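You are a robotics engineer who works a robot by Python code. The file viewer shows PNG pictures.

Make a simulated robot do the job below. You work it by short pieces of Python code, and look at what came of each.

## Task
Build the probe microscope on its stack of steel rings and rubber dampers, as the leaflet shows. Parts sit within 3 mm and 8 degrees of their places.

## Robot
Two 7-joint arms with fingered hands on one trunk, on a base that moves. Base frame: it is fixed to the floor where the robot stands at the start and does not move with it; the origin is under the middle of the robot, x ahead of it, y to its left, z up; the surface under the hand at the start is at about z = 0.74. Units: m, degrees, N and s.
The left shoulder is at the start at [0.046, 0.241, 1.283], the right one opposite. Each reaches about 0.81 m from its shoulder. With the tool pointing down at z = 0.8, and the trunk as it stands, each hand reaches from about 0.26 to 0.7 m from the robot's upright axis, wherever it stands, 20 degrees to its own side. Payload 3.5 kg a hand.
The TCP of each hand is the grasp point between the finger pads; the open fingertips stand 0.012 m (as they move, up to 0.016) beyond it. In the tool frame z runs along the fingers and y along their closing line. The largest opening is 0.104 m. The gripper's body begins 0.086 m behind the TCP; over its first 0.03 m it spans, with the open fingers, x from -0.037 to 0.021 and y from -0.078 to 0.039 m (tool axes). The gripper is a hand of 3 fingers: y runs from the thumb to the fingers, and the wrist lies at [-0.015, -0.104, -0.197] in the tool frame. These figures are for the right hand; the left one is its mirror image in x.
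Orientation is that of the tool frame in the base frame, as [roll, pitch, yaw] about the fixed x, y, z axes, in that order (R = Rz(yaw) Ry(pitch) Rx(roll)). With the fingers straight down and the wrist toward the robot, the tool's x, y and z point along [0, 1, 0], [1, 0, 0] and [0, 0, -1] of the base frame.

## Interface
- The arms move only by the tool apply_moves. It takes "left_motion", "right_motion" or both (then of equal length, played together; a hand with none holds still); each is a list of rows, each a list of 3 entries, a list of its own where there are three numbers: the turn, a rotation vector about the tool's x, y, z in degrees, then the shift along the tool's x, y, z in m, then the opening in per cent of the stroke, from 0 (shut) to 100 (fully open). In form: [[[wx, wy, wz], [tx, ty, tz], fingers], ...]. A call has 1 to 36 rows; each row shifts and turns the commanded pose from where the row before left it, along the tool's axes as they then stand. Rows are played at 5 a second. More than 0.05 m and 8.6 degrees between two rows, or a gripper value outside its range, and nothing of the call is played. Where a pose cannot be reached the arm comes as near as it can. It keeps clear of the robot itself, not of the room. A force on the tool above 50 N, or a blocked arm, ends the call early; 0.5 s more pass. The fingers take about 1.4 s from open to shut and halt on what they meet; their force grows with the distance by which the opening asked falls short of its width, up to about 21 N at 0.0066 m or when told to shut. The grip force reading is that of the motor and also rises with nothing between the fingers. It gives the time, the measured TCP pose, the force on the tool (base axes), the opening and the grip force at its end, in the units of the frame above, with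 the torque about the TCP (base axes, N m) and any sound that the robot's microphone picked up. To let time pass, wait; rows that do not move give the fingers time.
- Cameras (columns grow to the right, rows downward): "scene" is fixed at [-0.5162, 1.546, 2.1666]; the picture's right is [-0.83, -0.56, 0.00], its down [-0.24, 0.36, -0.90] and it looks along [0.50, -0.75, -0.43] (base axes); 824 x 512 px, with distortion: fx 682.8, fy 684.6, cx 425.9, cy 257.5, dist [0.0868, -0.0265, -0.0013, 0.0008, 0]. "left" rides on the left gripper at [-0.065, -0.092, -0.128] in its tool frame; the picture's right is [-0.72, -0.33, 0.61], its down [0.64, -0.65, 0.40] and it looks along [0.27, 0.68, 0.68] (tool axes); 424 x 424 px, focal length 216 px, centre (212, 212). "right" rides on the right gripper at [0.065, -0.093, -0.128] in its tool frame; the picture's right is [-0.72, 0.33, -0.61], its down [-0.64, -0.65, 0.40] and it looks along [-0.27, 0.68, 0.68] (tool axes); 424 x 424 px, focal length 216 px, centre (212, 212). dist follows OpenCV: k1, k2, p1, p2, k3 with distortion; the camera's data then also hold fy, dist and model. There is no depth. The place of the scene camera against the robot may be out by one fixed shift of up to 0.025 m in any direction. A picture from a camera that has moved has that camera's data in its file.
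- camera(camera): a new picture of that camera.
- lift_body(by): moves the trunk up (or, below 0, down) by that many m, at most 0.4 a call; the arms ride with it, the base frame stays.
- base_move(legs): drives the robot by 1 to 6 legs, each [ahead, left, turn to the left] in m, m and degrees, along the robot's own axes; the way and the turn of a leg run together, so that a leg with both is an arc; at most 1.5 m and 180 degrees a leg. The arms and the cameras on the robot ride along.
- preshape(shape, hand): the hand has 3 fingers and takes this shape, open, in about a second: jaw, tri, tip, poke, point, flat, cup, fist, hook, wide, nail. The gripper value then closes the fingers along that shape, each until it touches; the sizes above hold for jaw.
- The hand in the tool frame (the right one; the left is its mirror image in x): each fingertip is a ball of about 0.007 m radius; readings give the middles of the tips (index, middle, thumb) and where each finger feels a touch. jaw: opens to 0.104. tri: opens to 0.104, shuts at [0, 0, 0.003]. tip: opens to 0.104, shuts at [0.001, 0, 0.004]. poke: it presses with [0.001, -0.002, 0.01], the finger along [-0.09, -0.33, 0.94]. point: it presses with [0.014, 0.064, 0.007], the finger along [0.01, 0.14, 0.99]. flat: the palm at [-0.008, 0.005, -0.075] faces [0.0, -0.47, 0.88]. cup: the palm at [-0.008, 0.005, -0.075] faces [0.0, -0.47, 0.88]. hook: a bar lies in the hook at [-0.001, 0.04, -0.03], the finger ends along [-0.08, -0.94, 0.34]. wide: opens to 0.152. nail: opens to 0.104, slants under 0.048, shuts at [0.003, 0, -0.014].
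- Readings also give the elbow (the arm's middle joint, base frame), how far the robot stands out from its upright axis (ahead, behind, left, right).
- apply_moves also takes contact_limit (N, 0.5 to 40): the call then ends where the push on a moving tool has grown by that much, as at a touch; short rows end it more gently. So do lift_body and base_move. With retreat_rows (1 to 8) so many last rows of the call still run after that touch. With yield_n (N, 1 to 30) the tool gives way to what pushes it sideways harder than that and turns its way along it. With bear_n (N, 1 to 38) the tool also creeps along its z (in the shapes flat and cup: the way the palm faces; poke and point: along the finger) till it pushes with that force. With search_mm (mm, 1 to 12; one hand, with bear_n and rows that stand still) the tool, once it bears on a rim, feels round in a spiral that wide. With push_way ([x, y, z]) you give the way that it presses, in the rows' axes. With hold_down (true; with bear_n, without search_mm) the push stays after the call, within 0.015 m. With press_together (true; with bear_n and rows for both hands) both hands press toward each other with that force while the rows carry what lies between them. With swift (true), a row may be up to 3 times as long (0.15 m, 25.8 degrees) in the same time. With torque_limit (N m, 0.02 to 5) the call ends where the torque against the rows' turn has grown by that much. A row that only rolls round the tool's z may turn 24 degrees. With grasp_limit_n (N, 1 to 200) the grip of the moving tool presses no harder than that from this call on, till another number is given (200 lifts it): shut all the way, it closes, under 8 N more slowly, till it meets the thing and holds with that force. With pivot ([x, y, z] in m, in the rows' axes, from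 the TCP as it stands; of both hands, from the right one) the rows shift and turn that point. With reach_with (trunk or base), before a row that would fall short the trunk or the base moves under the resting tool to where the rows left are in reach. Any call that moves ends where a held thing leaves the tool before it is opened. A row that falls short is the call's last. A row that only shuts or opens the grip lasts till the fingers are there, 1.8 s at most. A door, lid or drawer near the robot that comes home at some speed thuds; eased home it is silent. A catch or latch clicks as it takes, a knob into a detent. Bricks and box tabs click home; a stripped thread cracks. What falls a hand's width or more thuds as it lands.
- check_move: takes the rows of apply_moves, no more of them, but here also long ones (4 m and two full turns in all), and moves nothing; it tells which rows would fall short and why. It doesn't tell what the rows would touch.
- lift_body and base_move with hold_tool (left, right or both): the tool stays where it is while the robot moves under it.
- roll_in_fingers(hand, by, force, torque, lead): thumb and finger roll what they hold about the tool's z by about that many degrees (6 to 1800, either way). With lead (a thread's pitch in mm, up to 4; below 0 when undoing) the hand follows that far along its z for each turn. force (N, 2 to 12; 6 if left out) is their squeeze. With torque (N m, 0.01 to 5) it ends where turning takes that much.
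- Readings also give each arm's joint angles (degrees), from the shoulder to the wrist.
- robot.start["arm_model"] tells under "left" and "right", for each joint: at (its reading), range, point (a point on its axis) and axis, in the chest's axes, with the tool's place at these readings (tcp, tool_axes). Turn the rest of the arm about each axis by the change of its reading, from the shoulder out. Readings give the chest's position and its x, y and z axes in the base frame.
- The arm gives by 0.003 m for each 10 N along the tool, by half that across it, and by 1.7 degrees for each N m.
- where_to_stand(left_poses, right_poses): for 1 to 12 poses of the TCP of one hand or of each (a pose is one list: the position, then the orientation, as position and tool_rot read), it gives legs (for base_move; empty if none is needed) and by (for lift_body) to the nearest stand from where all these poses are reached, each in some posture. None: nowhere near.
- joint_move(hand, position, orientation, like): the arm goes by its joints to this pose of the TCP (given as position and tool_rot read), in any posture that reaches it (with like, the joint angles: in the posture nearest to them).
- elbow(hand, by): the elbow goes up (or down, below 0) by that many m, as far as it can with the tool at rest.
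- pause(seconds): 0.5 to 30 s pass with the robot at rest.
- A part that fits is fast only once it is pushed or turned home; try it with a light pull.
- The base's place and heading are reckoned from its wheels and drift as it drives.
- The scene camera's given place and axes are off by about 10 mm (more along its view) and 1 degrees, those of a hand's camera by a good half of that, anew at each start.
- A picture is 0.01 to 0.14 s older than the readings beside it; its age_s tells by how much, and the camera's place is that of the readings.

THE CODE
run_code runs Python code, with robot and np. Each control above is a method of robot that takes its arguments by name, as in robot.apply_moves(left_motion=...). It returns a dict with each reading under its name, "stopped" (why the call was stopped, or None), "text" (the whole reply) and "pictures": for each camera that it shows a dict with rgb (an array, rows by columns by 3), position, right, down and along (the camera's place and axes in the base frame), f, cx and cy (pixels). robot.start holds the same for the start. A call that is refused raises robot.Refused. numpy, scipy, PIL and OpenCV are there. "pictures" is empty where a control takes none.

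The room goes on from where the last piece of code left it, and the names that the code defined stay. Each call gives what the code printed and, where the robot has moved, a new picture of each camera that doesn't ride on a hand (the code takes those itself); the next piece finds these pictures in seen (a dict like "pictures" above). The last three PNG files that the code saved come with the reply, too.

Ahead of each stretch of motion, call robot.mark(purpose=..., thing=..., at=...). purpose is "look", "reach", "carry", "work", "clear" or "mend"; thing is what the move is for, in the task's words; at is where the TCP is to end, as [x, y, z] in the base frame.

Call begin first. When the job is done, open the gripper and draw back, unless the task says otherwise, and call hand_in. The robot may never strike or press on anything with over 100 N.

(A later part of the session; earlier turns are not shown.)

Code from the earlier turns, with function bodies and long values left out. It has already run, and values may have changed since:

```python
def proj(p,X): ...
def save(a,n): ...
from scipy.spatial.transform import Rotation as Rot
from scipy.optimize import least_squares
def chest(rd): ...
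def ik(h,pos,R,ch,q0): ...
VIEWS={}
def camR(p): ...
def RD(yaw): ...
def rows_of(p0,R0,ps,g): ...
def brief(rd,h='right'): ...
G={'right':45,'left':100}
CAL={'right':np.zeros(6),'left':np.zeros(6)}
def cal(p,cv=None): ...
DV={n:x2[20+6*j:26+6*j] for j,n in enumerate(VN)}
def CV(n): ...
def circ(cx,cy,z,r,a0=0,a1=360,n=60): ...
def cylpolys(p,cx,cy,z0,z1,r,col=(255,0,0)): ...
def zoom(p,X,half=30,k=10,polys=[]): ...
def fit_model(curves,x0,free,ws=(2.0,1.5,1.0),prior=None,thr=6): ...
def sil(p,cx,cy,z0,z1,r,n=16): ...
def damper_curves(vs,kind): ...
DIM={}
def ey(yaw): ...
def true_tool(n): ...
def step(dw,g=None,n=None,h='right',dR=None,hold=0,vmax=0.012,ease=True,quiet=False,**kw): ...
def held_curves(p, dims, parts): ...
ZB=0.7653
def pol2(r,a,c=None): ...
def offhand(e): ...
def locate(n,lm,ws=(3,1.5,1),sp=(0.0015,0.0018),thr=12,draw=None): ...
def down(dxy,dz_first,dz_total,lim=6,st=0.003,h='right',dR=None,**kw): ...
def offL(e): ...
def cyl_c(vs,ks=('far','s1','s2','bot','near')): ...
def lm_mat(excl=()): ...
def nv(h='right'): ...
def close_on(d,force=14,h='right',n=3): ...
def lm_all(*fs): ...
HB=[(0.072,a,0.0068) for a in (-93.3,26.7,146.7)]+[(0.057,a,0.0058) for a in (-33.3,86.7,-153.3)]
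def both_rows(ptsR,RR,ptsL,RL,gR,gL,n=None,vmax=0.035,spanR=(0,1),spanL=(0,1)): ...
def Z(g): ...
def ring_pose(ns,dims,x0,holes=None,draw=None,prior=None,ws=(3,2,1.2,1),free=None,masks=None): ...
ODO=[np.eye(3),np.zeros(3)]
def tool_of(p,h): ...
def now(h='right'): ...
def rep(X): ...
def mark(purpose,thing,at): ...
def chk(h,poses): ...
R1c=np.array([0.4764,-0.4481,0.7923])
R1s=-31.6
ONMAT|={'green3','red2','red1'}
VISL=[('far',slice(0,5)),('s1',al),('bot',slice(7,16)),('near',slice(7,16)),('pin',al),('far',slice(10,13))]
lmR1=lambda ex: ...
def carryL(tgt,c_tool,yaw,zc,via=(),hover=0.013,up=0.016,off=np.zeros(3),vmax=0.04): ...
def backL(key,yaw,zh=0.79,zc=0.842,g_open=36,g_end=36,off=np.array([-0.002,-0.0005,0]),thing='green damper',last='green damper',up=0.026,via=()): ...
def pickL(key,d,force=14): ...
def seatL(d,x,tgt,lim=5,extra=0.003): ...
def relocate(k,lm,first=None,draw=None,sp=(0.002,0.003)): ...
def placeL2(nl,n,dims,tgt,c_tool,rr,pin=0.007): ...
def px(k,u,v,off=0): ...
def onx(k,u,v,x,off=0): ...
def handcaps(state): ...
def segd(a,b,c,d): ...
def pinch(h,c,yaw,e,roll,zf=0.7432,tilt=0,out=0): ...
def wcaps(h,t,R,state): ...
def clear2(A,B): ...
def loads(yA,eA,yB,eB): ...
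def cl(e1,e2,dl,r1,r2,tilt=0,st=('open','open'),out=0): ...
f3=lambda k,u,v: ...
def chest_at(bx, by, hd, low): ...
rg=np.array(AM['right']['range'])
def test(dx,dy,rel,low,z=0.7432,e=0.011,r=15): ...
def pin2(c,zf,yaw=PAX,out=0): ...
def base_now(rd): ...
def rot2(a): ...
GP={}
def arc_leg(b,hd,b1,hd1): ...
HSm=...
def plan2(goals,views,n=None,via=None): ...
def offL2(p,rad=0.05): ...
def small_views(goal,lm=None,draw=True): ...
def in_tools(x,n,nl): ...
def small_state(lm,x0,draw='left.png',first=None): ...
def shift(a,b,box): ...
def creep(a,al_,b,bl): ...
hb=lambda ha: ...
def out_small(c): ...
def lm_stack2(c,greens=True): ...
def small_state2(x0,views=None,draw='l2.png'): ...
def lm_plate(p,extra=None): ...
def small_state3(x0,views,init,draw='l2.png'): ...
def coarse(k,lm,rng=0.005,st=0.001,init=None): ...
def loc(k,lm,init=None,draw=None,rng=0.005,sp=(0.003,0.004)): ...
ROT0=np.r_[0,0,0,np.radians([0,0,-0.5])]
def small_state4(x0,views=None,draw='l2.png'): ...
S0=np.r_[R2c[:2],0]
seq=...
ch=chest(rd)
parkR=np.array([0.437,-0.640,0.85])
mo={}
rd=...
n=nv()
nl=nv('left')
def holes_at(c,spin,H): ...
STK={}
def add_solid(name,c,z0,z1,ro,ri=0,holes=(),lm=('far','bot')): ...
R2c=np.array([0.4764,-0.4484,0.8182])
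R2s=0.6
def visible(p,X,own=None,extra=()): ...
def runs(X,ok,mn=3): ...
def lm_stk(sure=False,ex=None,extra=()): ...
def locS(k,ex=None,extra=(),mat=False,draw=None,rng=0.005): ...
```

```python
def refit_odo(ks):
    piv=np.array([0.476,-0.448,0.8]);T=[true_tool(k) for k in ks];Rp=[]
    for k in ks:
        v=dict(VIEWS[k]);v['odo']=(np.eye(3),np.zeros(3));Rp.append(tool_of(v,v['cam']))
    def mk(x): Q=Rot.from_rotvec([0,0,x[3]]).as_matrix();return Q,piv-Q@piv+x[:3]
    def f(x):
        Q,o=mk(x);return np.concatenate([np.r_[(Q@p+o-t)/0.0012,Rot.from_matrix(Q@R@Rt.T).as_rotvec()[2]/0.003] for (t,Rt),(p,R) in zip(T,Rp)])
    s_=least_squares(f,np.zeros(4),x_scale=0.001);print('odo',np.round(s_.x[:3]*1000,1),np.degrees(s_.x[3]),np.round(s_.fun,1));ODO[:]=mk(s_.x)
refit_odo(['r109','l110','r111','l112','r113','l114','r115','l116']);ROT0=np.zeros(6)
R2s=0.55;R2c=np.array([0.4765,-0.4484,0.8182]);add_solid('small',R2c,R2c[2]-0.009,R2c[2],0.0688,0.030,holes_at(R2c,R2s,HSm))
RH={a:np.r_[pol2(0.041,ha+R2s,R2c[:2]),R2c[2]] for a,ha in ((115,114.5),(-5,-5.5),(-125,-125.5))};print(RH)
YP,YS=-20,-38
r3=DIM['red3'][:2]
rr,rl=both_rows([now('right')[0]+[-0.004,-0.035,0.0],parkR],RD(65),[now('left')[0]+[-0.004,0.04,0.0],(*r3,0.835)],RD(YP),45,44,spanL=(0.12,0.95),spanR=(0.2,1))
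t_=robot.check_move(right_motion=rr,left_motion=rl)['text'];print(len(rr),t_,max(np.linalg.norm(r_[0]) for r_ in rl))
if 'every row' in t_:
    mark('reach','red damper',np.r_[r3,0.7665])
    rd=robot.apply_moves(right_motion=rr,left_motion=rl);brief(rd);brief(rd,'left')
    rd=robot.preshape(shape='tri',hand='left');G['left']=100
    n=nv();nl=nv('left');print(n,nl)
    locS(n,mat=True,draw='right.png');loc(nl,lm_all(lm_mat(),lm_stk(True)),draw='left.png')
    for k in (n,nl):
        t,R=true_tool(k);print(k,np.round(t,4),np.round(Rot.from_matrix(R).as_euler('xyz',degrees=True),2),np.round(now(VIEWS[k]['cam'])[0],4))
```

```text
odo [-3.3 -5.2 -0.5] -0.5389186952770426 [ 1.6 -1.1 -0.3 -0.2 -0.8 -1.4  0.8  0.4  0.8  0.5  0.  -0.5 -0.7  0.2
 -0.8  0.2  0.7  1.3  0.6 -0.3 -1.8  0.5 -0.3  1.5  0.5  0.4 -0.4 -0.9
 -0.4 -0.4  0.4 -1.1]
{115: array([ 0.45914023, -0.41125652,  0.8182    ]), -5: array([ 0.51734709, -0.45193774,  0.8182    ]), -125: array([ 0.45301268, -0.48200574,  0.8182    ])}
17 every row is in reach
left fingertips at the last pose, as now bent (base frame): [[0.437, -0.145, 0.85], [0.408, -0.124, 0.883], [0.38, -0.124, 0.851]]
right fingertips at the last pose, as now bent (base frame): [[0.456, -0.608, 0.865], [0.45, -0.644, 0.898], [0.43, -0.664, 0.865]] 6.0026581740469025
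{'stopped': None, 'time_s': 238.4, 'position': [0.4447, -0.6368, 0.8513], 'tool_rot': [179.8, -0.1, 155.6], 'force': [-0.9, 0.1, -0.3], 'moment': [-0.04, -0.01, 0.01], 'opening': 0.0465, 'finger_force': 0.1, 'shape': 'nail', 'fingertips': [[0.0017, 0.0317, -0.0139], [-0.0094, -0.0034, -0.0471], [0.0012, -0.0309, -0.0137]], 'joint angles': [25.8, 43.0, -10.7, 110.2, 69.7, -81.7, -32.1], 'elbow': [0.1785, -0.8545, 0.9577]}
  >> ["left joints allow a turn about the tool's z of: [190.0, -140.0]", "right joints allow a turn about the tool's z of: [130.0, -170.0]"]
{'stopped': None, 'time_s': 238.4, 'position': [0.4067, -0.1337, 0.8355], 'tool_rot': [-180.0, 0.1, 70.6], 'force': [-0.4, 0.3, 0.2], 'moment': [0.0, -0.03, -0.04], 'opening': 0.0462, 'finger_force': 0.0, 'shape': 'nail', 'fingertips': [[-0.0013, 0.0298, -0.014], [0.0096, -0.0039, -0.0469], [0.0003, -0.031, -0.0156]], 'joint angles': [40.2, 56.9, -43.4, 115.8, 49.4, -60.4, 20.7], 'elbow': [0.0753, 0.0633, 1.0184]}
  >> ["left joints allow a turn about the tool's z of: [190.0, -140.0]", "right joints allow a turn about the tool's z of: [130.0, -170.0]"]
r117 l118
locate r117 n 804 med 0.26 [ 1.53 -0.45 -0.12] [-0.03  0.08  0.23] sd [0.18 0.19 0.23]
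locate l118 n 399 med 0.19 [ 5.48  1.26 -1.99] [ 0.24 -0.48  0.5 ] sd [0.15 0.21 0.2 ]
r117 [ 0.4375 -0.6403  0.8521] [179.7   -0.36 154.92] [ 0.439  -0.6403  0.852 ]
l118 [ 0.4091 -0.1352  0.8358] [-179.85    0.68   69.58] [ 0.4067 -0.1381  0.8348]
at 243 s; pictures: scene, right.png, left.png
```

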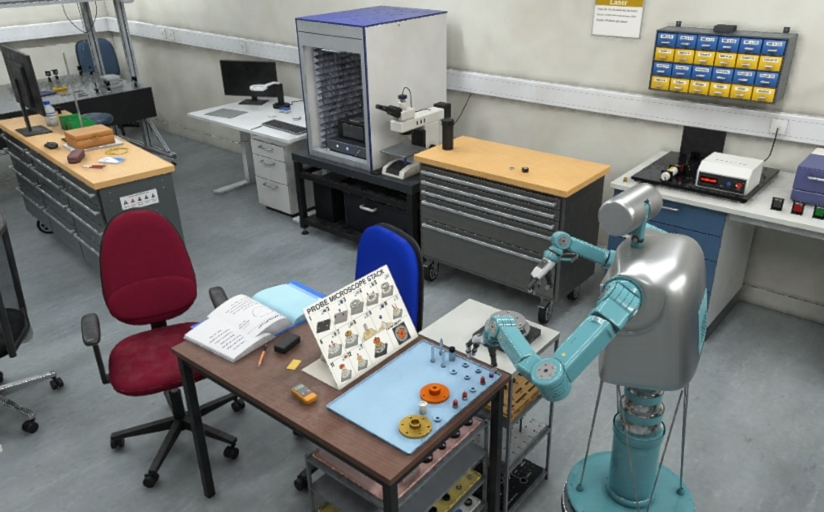

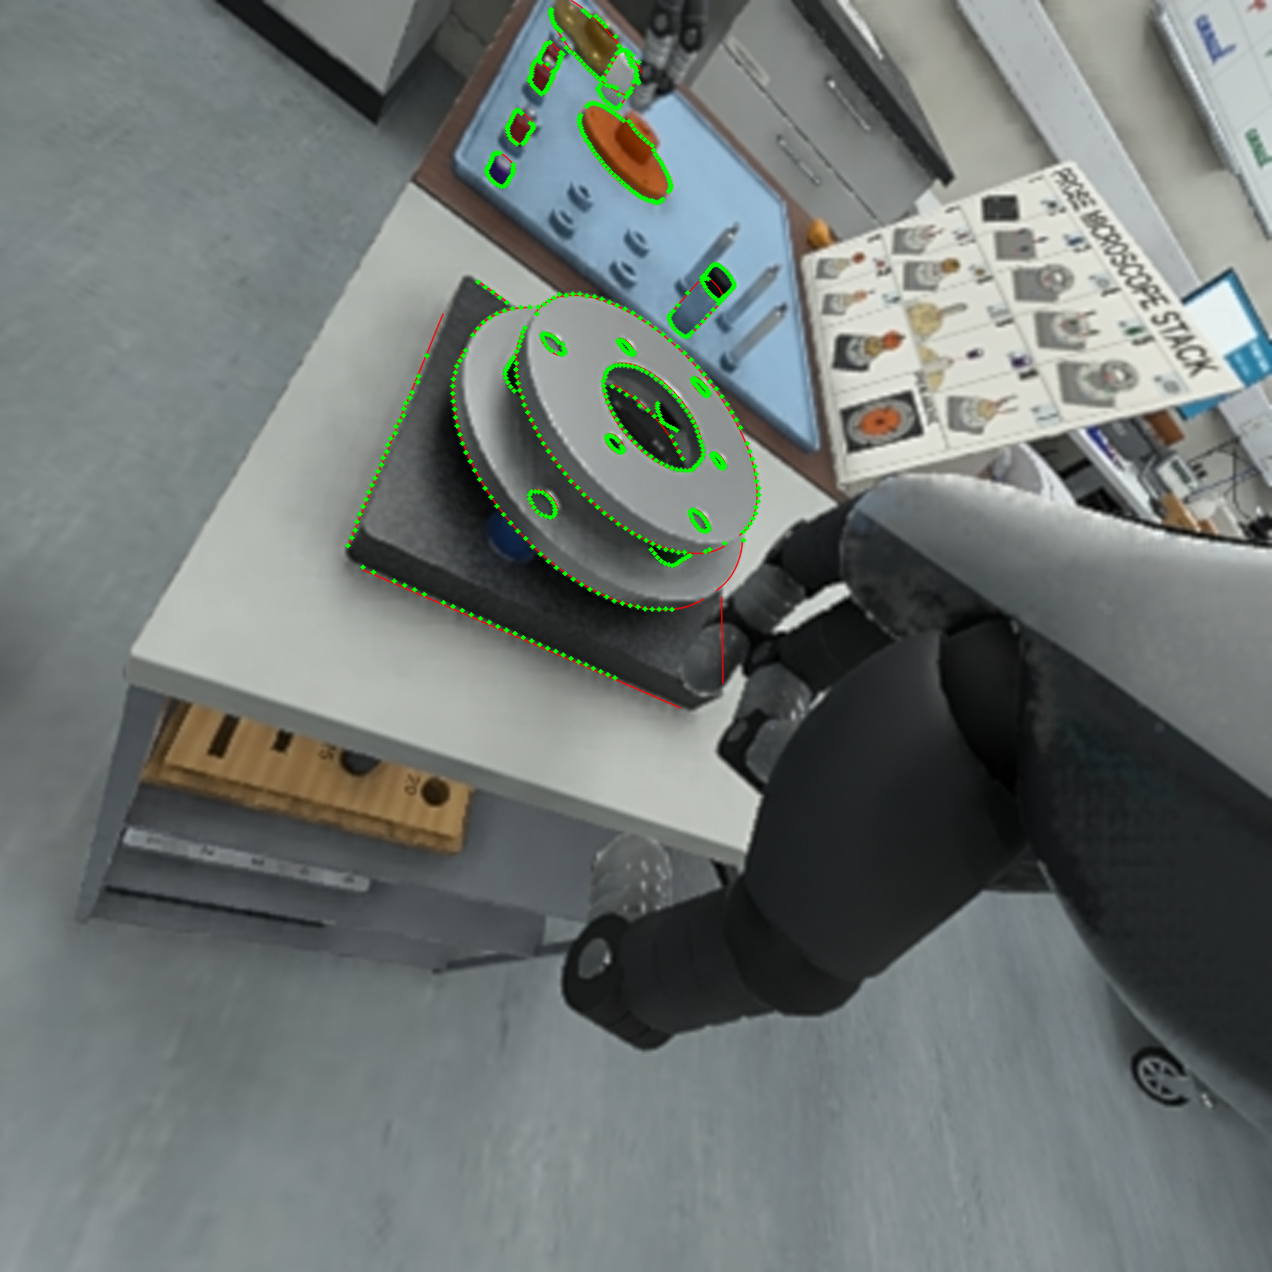

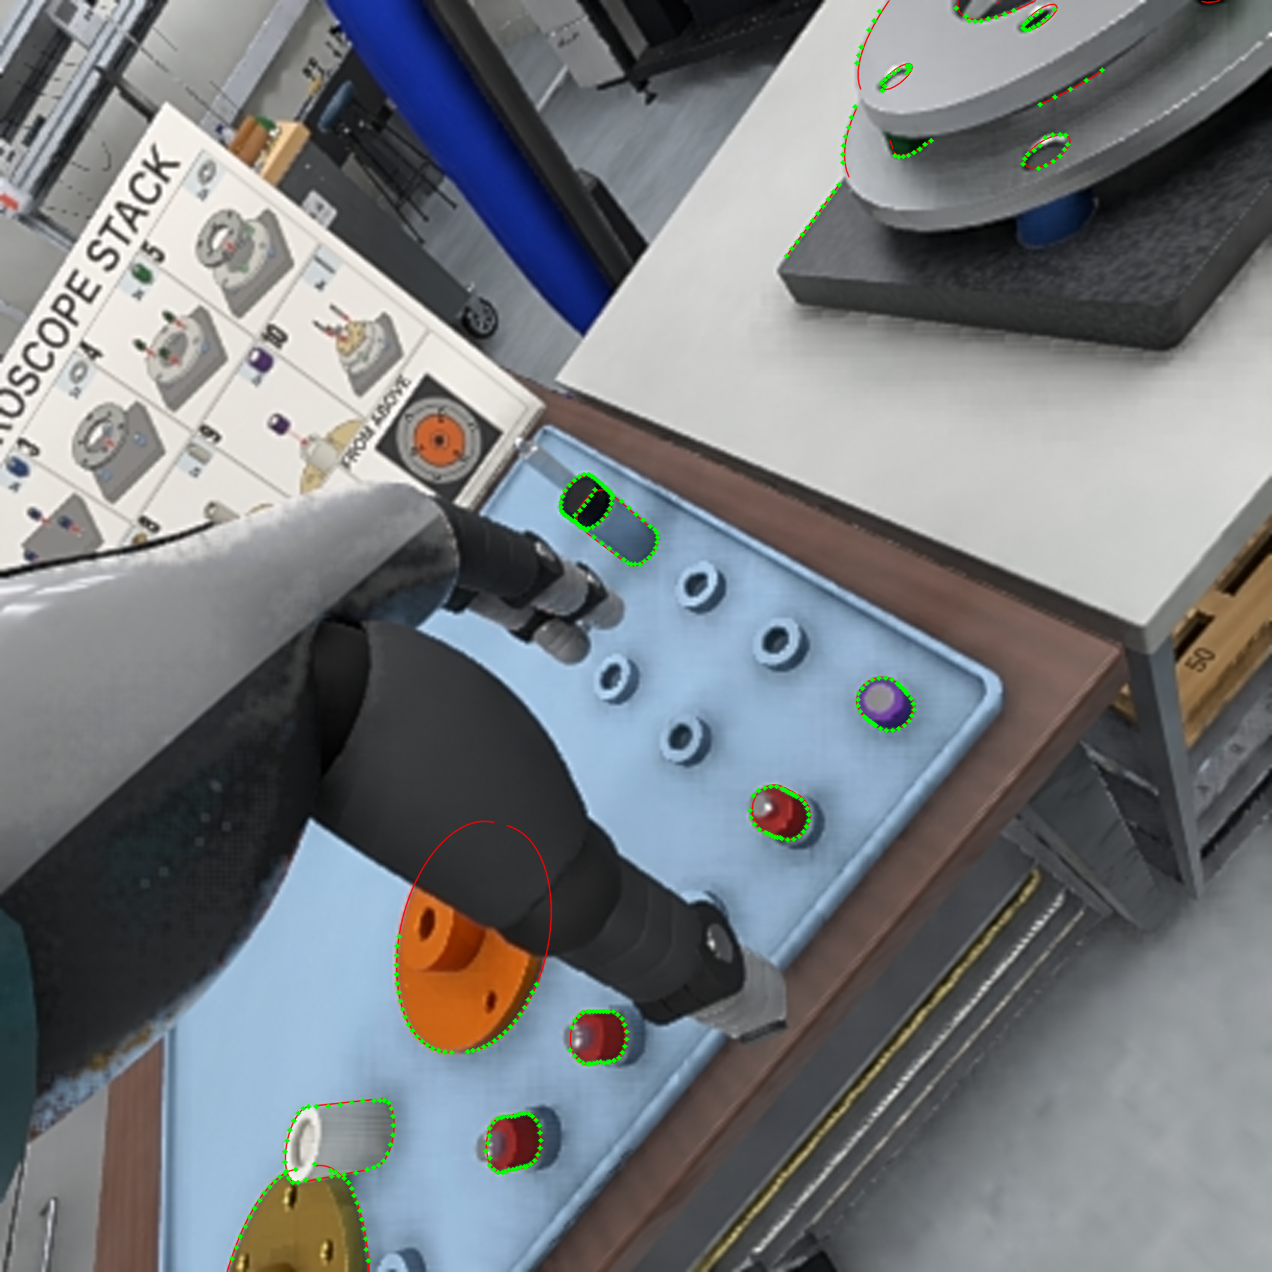

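```python
LINIT=np.r_[0.003,0,0,np.radians([0,-0.35,0.35])]
def locL(k,lm=None,draw=None): DV.pop(k,None);return loc(k,lm or lm_all(lm_mat(),lm_stk(True)),LINIT,draw=draw)
def aimL(key,yaw,zg,off=0.001,damper=True,h='left'):
    n=nv(h);locL(n)
    p=CV(n)
    if damper: x,st_,E=fit_model(damper_curves([p],None),DIM[key],[0,1],ws=(2.5,1.5,1.0))
    else: x,st_,E=fit_model(cyl_c([(p,None)]),DIM[key],[0,1],ws=(2.5,1.5,1.0))
    t,R=true_tool(n); tg=np.r_[x[:2],zg]-off*ey(yaw)
    print(n,key,np.round(x[:2],4),st_,'shift from map',np.round((x[:2]-DIM[key][:2])*1000,1),'to go mm',np.round((tg-t)*1000,1),'rot',np.round(Rot.from_matrix(R@RD(yaw).T).as_rotvec(degrees=True),2),'true-rep',np.round((t-tool_of(VIEWS[n],h)[0])*1000,1))
    im=zoom(p,np.r_[x[:2],x[3]],60,6,cylpolys(p,*x[:5],(255,255,0)))
    return tg-t,im
def pickL(key,d,force=14,w=None):
    rd=close_on(d,force,h='left')
    nl=nv('left');ONMAT.discard(key);locL(nl)
    t,R=true_tool(nl);c=R.T@(np.r_[DIM[key][:3]]-t);print(nl,'bottom in tool',np.round(c,4))
    tc=rd.get('left_touch',[None]*3)
    ok=rd['stopped'] is None and rd['left_finger_force']>0.5*force and all(q is not None for q in tc) and np.linalg.norm(rd['left_force'])<5
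    p=CV(nl);save(zoom(p,np.r_[DIM[key][:2],DIM[key][3]],40,8,cylpolys(p,*DIM[key][:5],(255,255,0))),'right.png')
    return ok,c
t,R=true_tool('l118');d=np.r_[r3,0.789]-0.0015*ey(YP)-t
step([d],g=32,h='left',n=5,hold=1,dR=Rot.from_matrix(RD(YP)@R.T).as_rotvec(degrees=True))
d,im=aimL('red3',YP,0.7665,off=0.0015);save(im,'left.png')
if np.linalg.norm(d[:2])<0.005: ok,c=pickL('red3',d,12);print(ok)
```

```text
{'stopped': None, 'time_s': 246.6, 'position': [0.4046, -0.1379, 0.7891], 'tool_rot': [179.7, -0.3, 71.2], 'force': [-0.9, 0.3, -0.3], 'moment': [0.02, -0.03, 0.01], 'opening': 0.0323, 'finger_force': 0.0, 'shape': 'tri', 'fingertips': [[-0.0076, 0.0229, 0.0037], [0.0088, 0.0237, 0.0037], [0.0003, -0.0227, 0.0025]], 'joint angles': [35.6, 54.4, -45.3, 112.1, 43.0, -55.0, 21.1], 'elbow': [0.0704, 0.058, 1.0004]}
  >> ["left joints allow a turn about the tool's z of: [190.0, -120.0]"]
  at [ 0.4046 -0.1421  0.7892] err mm [ 0.7 -0.8  1.2] rot err [-0.21  0.08  0.06]
locate l119 n 309 med 0.18 [ 5.8   0.68 -0.8 ] [ 0.18 -0.5   0.4 ] sd [0.14 0.19 0.22]
l119 red3 [ 0.4083 -0.1381] (78, 0.17) shift from map [0.5 0.9] to go mm [  0.2   1.  -22.6] rot [-0.25  0.03  0.16] true-rep [ 2.   3.5 -0.1]
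{'stopped': None, 'time_s': 249.4, 'position': [0.4064, -0.1348, 0.7655], 'tool_rot': [-180.0, -0.6, 71.1], 'force': [-0.2, -0.7, 0.5], 'mean force': [0.28, 0.04, 0.16], 'moment': [0.03, -0.01, 0.03], 'opening': 0.0094, 'finger_force': 12.0, 'shape': 'tri', 'fingertips': [[-0.0091, 0.0104, 0.004], [0.0091, 0.0102, 0.0048], [-0.0004, -0.0119, 0.002]], 'touch': [[-0.0062, 0.0079, 0.0037], [0.0053, 0.0071, 0.0031], [-0.0002, -0.0063, 0.0027]], 'joint angles': [35.4, 53.5, -47.9, 109.0, 41.2, -52.0, 21.0], 'elbow': [0.0714, 0.0502, 0.9965]}
  >> ["left joints allow a turn about the tool's z of: [180.0, -130.0]"]
  moved mm [  0.1   0.9 -24.3]
locate l120 n 273 med 0.17 [ 6.37  1.21 -2.69] [ 0.25 -0.45  0.43] sd [0.14 0.15 0.24]
l120 bottom in tool [-0.0015  0.0011  0.0124]
True
at 249 s; pictures: scene, left.png, right.png
```

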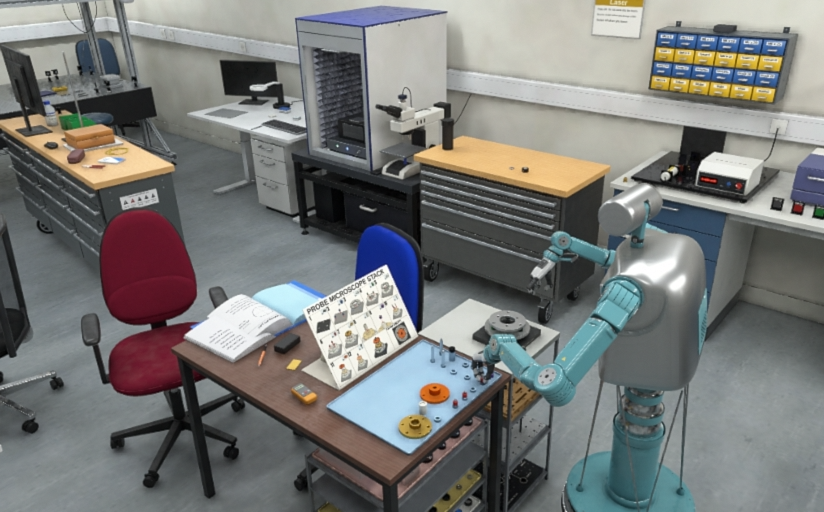

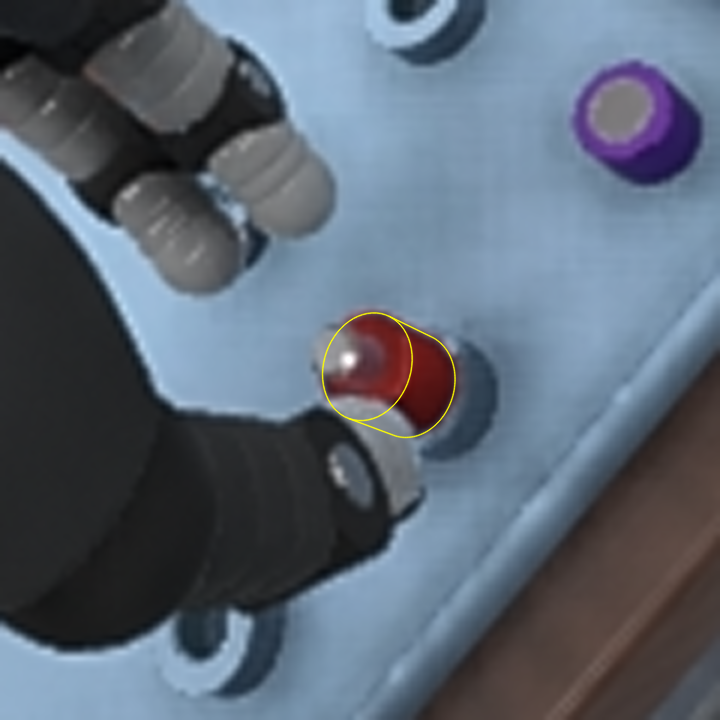

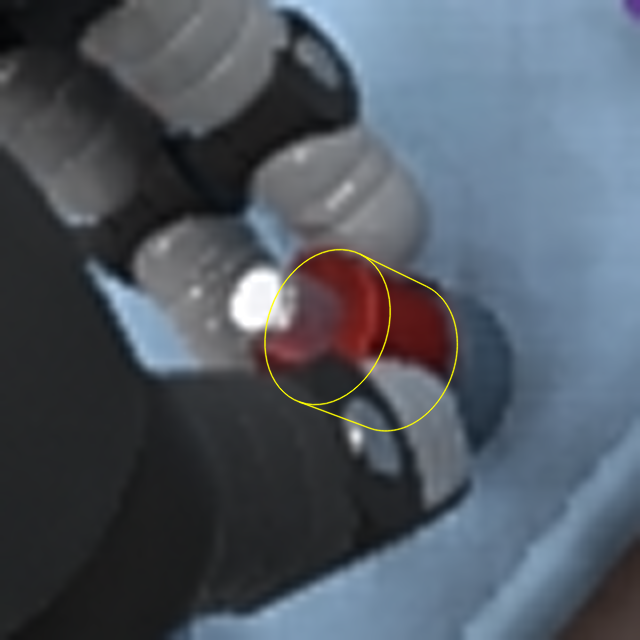

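```python
def mask_left(t,R,rad=0.016,extra=()):
    caps=[([0,0,0.004],[0,0,0.008],rad),([0,0.012,0.003],[0,0.04,-0.045],0.021),([0,-0.012,0.003],[0,-0.05,-0.035],0.016),([0,0,-0.07],[0,-0.1,-0.19],0.05)]
    def ex(p):
        P=[];Rr=[]
        for a,b,r in (caps if p['cam']=='right' else caps[:1])+list(extra):
            X=t+(np.linspace(a,b,10))@R.T;dep=(X-p['position'])@p['along'];k=dep>0.03;P.append(proj(p,X[k]));Rr.append(r*216/dep[k]*1.05)
        P=np.vstack(P);Rr=np.concatenate(Rr)
        return lambda e:(np.linalg.norm(e[:,None]-P[None],axis=2)>Rr[None]).all(1)
    return ex
def both_loc(rad=0.016,extra=(),draw=False,solids=()):
    n=nv();nl=nv('left');t0,R0=tool_of(VIEWS[nl],'left');ex=mask_left(t0,R0,rad,extra)
    global ROT0
    ROT0=LINIT*[0,0,0,1,1,1]*0.5;locS(nl,ex,solids,draw='l2.png' if draw else None)
    ROT0=np.zeros(6);locS(n,ex,solids,draw='right.png' if draw else None,rng=0.004)
    print('left true-rep',np.round((true_tool(nl)[0]-t0)*1000,1))
    return n,nl
def held2(nl,n,dims,c_tool,pin=0.007,rpin=None,useR=True):
    pl,pr=CV(nl),CV(n);t,R=true_tool(nl);z0,z1,r,z2,rp=dims[2:7];rpin=rpin or RPIN
    cl=held_curves(pl,dims,VISL)
    def cu(x):
        out=cl(x)
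        if useR:
            Rr=Rot.from_rotvec([x[3],x[4],0]).as_matrix();c=x[:3];q={'position':Rr.T@(pr['position']-c)}
            S_=sil(q,0,0,0,z1-z0,r);S2=sil(q,0,0,-pin,0,rpin)
            out+=[(pr,pr['rgb'],X@Rr.T+c,0,None) for X in (S_['bot'][4:12],S_['near'][4:12],S2['bot'],S2['s1'][:3],S2['s2'][-3:])]
        return out
    x,st_,E=fit_model(cu,np.r_[t+R@np.array(c_tool),0,0],range(5),ws=(2.5,1.5,1),prior=np.array([.001,.001,.001,.05,.05]))
    tip=x[:3]+Rot.from_rotvec([x[3],x[4],0]).apply([0,0,-pin])
    print('held bottom',np.round(x[:3],4),st_,'in tool',np.round(R.T@(x[:3]-t),4),'tilt',np.round(np.degrees(x[3:]),1),'tip',np.round(tip,4))
    pols={'l':[],'r':[]}
    for c_,(e,nr,ok) in zip(cu(x),E):
        k=c_[0]['cam'][0];pols[k].append((proj(c_[0],c_[2]),(255,255,0)));pols[k]+=[(q,(0,255,0)) for q in e[ok]]
    return x,tip,pols
RPIN=0.004
cT=[0,0.001,0.012]
mark('carry','red damper',RH[-5]+[0,0,0.013])
rd=carryL(RH[-5],cT,YS,0.86,hover=0.015,off=np.array([-0.001,0.0,0]))
n,nl=both_loc(draw=True)
d,x=placeL2(nl,n,DIM['red3'],RH[-5],cT,0.0048,pin=0.008)
```

```text
{'stopped': None, 'time_s': 253.1, 'position': [0.5206, -0.4459, 0.8485], 'tool_rot': [-179.8, -0.2, 52.5], 'force': [-0.8, 0.2, 0.3], 'moment': [-0.02, 0.0, -0.03], 'opening': 0.0088, 'finger_force': 8.5, 'shape': 'tri', 'fingertips': [[-0.0091, 0.0104, 0.004], [0.0091, 0.0102, 0.0048], [-0.001, -0.0123, 0.003]], 'touch': [[-0.0067, 0.007, 0.0037], [0.0046, 0.0066, 0.0041], [-0.0011, -0.0066, 0.0029]], 'joint angles': [64.9, 2.0, -61.3, 74.1, 39.5, -66.4, 14.5], 'elbow': [0.2561, -0.1699, 1.0064]}
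  >> ["left joints allow a turn about the tool's z of: [50.0, -80.0]"]
  err mm [ 1.1 -1.5  2.2]
locate l122 n 300 med 0.26 [ 2.94  0.15 -1.07] [ 0.34 -0.33  0.41] sd [0.24 0.24 0.14]
locate r121 n 433 med 0.29 [-3.4  -0.43 -3.52] [ 0.55  0.43 -0.59] sd [0.6  0.25 0.49]
left true-rep [0.8 1.3 0.1]
held bottom [ 0.5171 -0.4524  0.8355] (51, 0.15) in tool [-0.0009  0.0004  0.0119] tilt [2.6 2.1] tip [ 0.5168 -0.4521  0.8276]
held bottom [ 0.5168 -0.4525  0.8359] (86, 0.18) in tool [-0.0011  0.0002  0.0116] tilt [1.9 2.2] tip [ 0.5165 -0.4522  0.8279]
l122 r121 tip to go mm [ 0.9  0.3 -9.7] (left only [ 0.5  0.1 -9.4] ) bottom to go [  0.6   0.5 -17.7]
at 253 s; pictures: scene, l2.png, right.png, left.png
```

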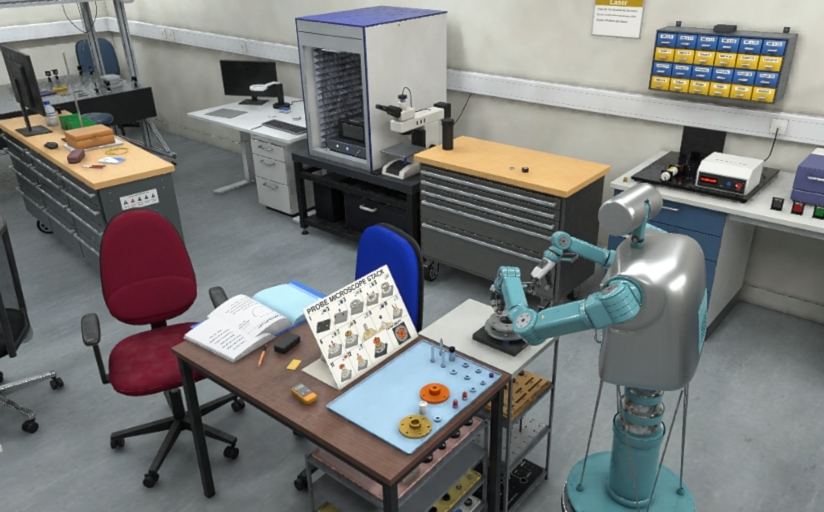

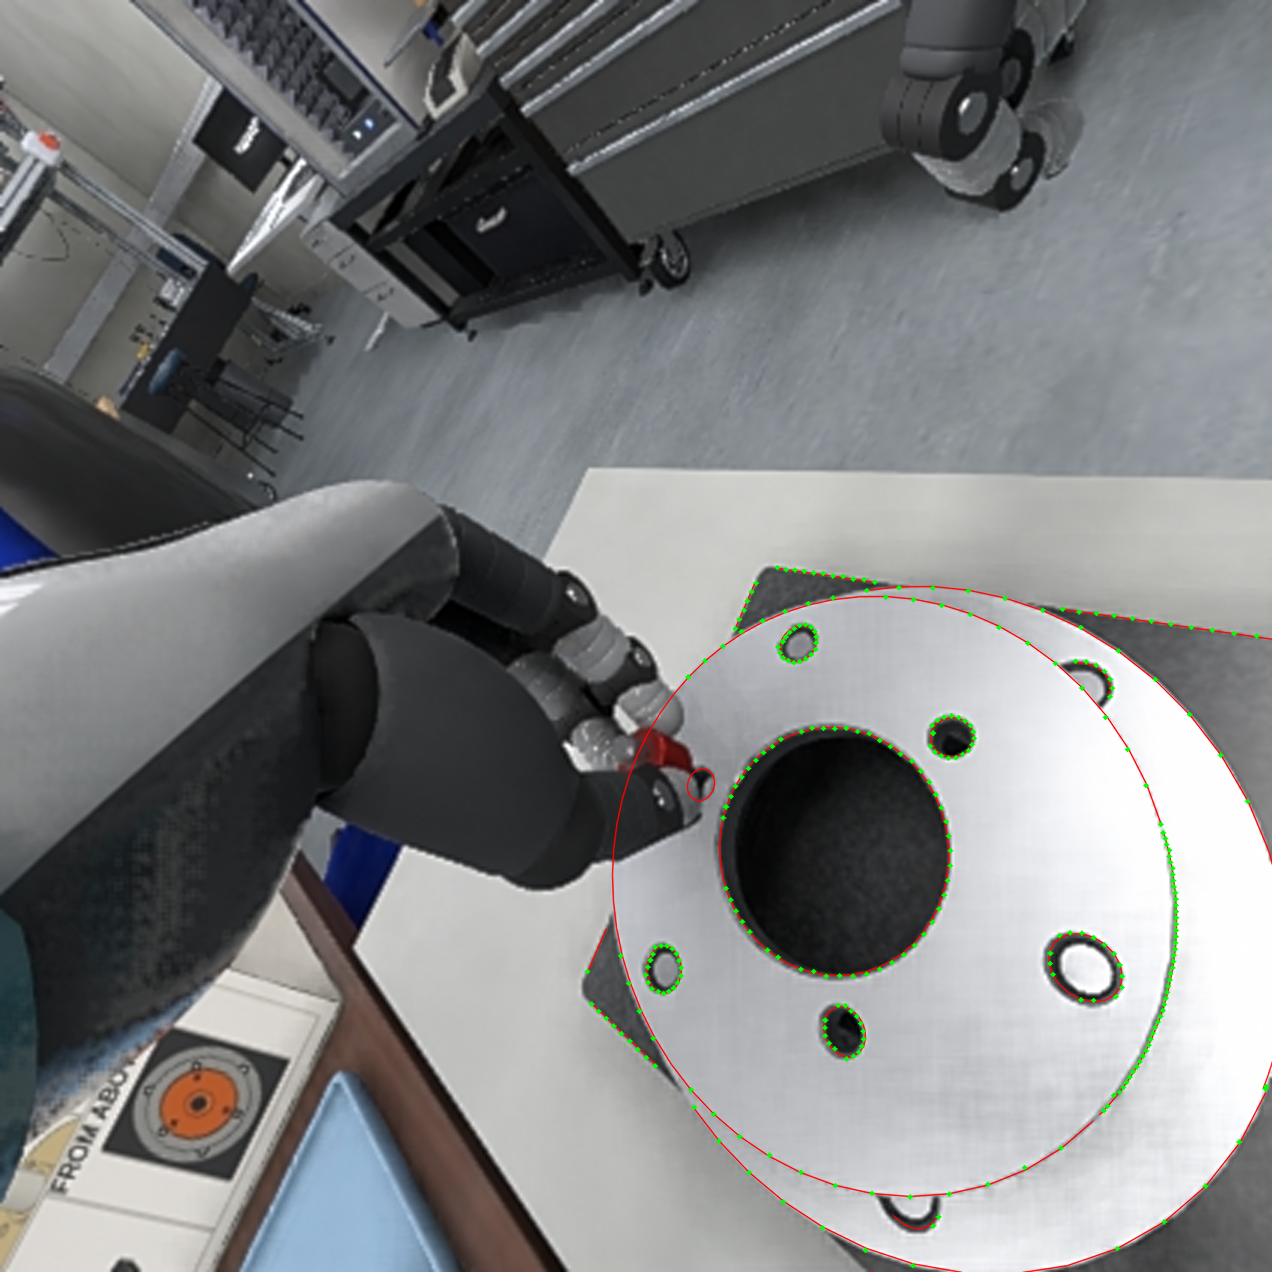

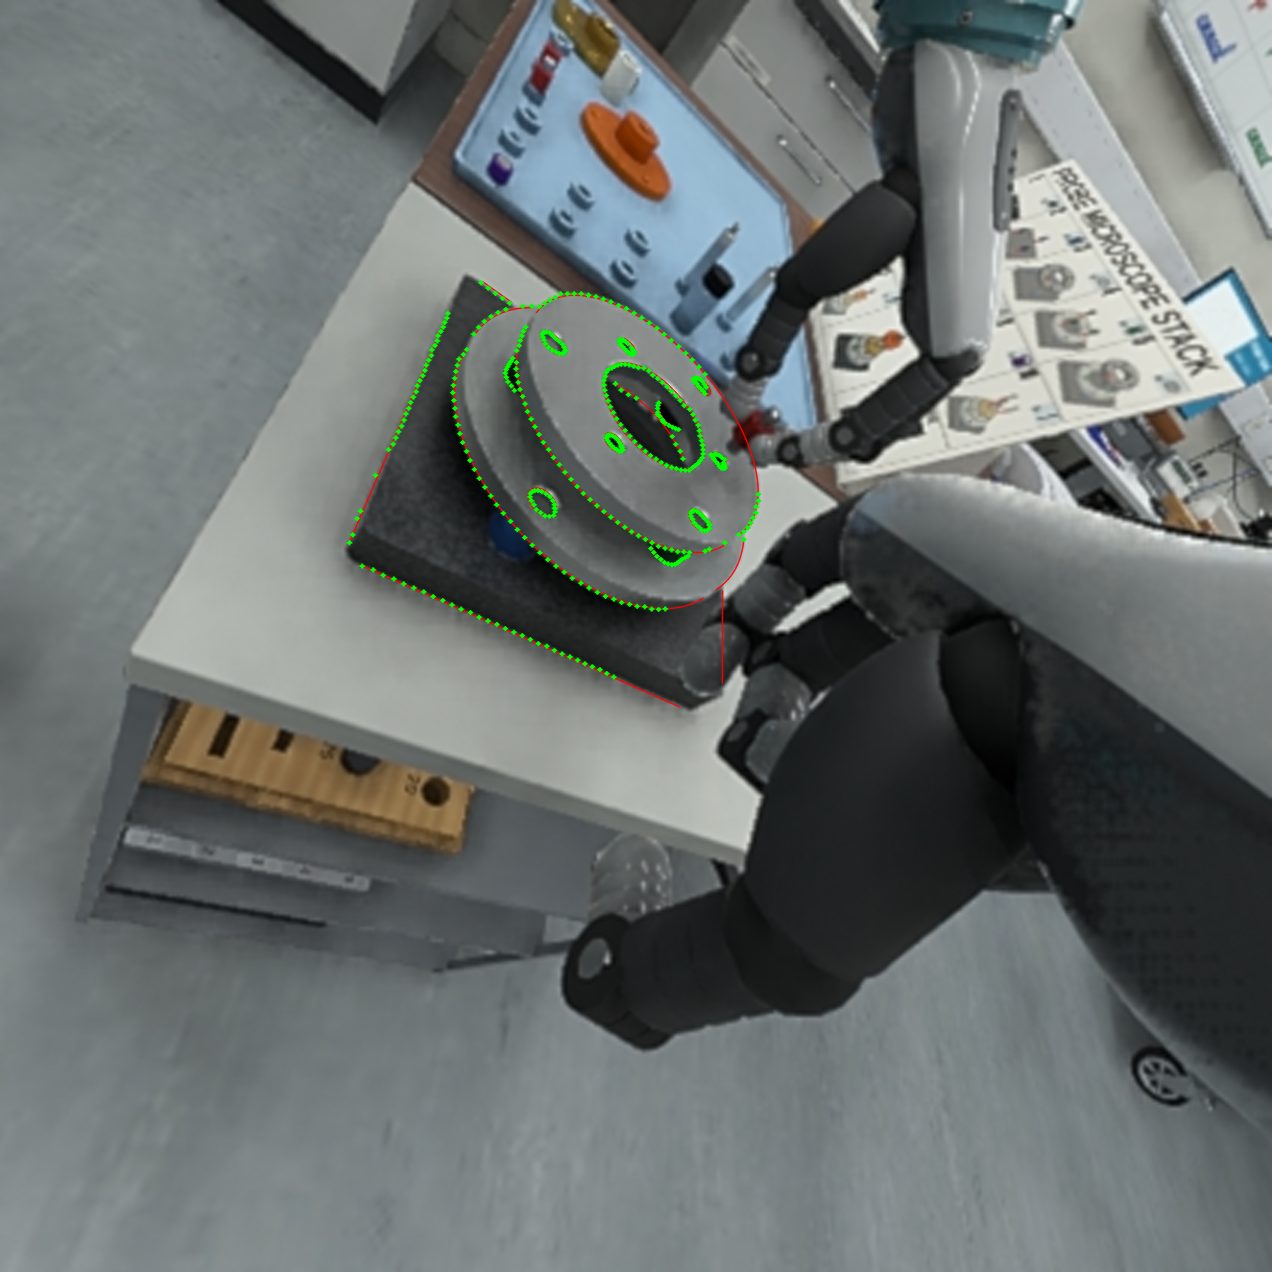

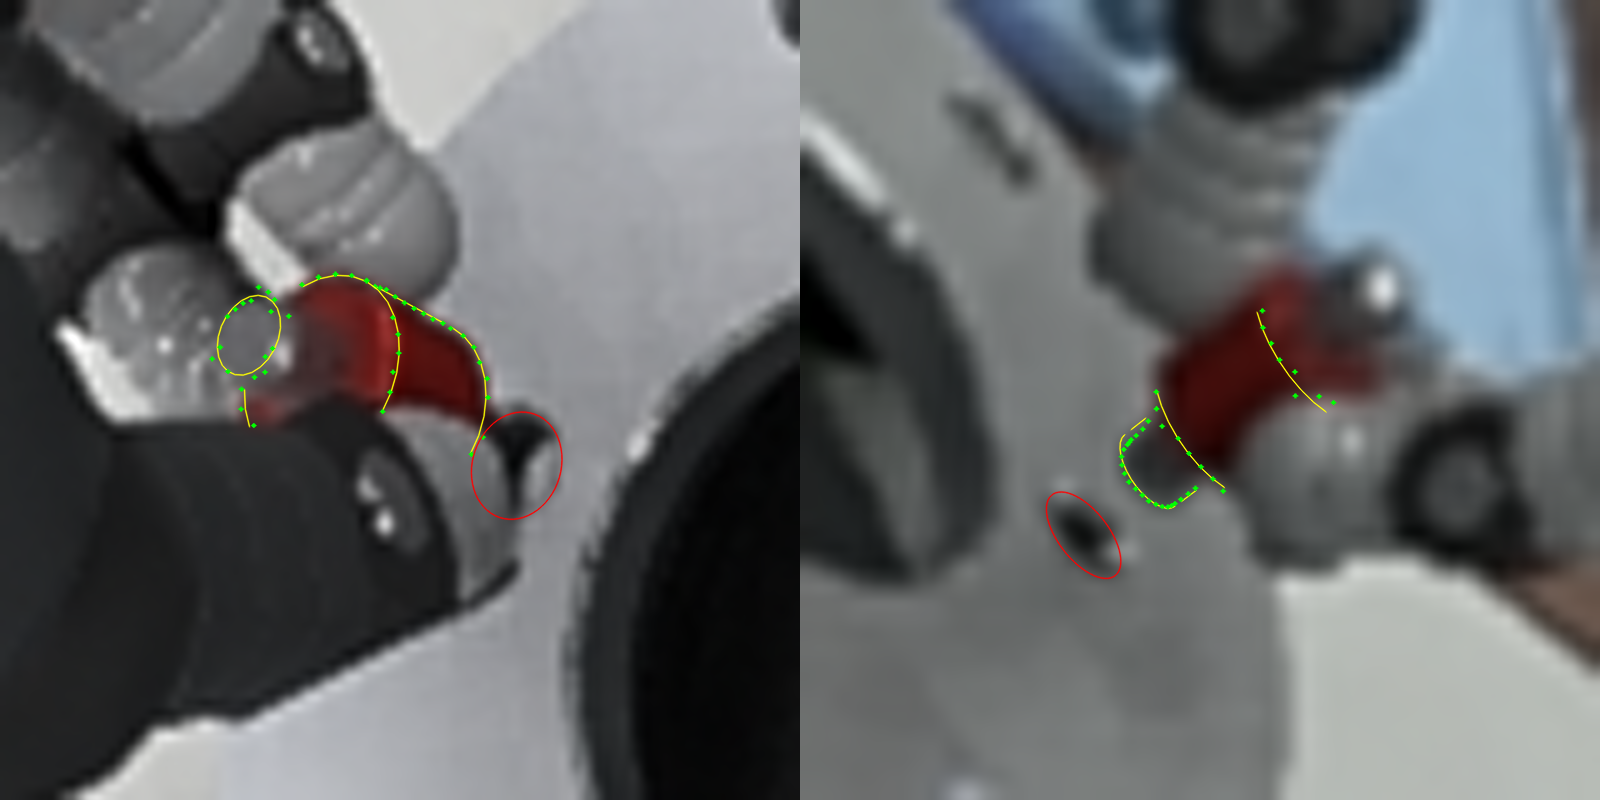

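```python
def seatL(d,x,tgt,lim=5,extra=0.003,tol=0.0030):
    t0=now('left')[0];togo=x[2]-tgt[2]
    rd=down(d[:2],max(0.002,-d[2]-0.003),togo+extra,lim=lim,h='left')
    mv=t0[2]-now('left')[0][2]
    ok=mv>togo-tol and (rd['left_force'][2]>0.8 or rd['stopped'] is not None)
    print('to go',round(togo*1000,1),'moved',round(mv*1000,1),'ok',ok);return ok
RREF='r117'
def locR(k,ex=None,solids=(),draw=None):
    # the right hand rests: start from the reference view's true pose
    v=VIEWS[k];q=CV(RREF)
    f=lambda y:np.r_[(cal(v,CAL['right']+y)['position']-q['position'])*1000,Rot.from_matrix(camR(cal(v,CAL['right']+y))@camR(q).T).as_rotvec()*300]
    DV[k]=least_squares(f,np.zeros(6),x_scale=0.001).x
    A=VIEWS[RREF]['rgb'];sh=shift(RREF,k,(30,170,110,120))
    if np.abs(sh).max()>0.12:
        print('right camera moved',sh);locate(k,lm_all(lm_stk(False,ex,solids),lm_mat()),ws=(2,1.2,1),sp=(0.003,0.005),draw=draw)
def both_loc(rad=0.016,extra=(),draw=False,solids=()):
    n=nv();nl=nv('left');t0,R0=tool_of(VIEWS[nl],'left');ex=mask_left(t0,R0,rad,extra)
    global ROT0
    ROT0=LINIT*[0,0,0,1,1,1]*0.5;locS(nl,ex,solids,draw='l2.png' if draw else None);ROT0=np.zeros(6)
    locR(n,ex,solids);print('left true-rep',np.round((true_tool(nl)[0]-t0)*1000,1))
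    return n,nl
def check_placed(key,tgt,dz=0.0008):
    n=nv();locR(n);p=CV(n)
    d=DIM[key].copy();s=tgt[2]+dz-d[2];d[:2]=tgt[:2];d[[2,3,5]]+=s
    x,st_,E=fit_model(damper_curves([p],None),d,[0,1],ws=(2.5,1.5,1.0))
    print(n,'placed',key,'off mm',np.round((x[:2]-tgt[:2])*1000,1),st_)
    return zoom(p,tgt+[0,0,0.007],30,12,cylpolys(p,*d[:5],(255,255,0)))
ok=seatL(np.array([0.0007,0.0002,d[2]]),x,RH[-5])
if ok:
    rd=backL('red2',YP,zh=0.789,zc=0.862,g_open=32,g_end=32,off=np.array([-0.002,-0.004,0]),thing='red damper',last='red damper')
    d,im=aimL('red2',YP,0.767,off=0.0015)
    save(np.hstack([im,check_placed('red3',RH[-5])]),'left.png')
else:
    n,nl=both_loc();placeL2(nl,n,DIM['red3'],RH[-5],cT,0.0048,pin=0.008)
```

```text
{'stopped': "stopped in row 7 (left hand): the force on the tool changed by as much as was asked; the commanded pose now lies on the row's line, as far along as the tool got", 'time_s': 255.2, 'position': [0.5201, -0.4452, 0.8301], 'tool_rot': [179.8, -0.1, 52.6], 'force': [-0.2, -0.2, 2.4], 'moment': [0.04, -0.04, 0.01], 'opening': 0.0075, 'finger_force': 11.3, 'shape': 'tri', 'fingertips': [[-0.0069, 0.0121, 0.0038], [0.0091, 0.0102, 0.0048], [-0.001, -0.0123, 0.003]], 'touch': [[-0.0045, 0.0081, 0.0044], [0.0053, 0.0069, 0.0061], [0.0001, -0.0066, 0.0029]], 'joint angles': [63.3, 2.1, -61.7, 72.9, 38.6, -64.0, 13.8], 'elbow': [0.2511, -0.1741, 0.9972]}
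  >> ["left joints allow a turn about the tool's z of: [50.0, -80.0]", "stopped in row 7 (left hand): the force on the tool changed by as much as was asked; the commanded pose now lies on the row's line, as far along as the tool got"]
  moved mm [  0.7   1.  -17.8] at [ 0.5173 -0.4518  0.8296]
to go 17.7 moved 17.8 ok True
{'stopped': None, 'time_s': 261.0, 'position': [0.4148, -0.0317, 0.7902], 'tool_rot': [179.7, 0.1, 70.1], 'force': [0.2, -0.3, -0.1], 'moment': [0.0, -0.02, 0.02], 'opening': 0.0341, 'finger_force': 0.1, 'shape': 'tri', 'fingertips': [[-0.0087, 0.0241, 0.004], [0.0091, 0.0227, 0.0045], [0.0002, -0.0239, 0.003]], 'joint angles': [34.9, 62.2, -40.0, 98.3, 65.4, -46.0, -2.8], 'elbow': [0.0501, 0.0772, 1.0328]}
  >> ["left joints allow a turn about the tool's z of: [150.0, -110.0]"]
  err mm [2.2 0.2 1.2]
locate l123 n 198 med 0.21 [ 4.67  0.93 -0.06] [ 0.16 -0.37  0.35] sd [0.43 0.2  0.33]
l123 red2 [ 0.4179 -0.0349] (78, 0.3) shift from map [-0.1 -0.5] to go mm [ -2.5   0.6 -22.6] rot [-0.55  0.03 -0.76] true-rep [ 2.   2.7 -0.7]
r124 placed red3 off mm [1.  1.5] (80, 0.22)
at 261 s; pictures: scene, left.png
```

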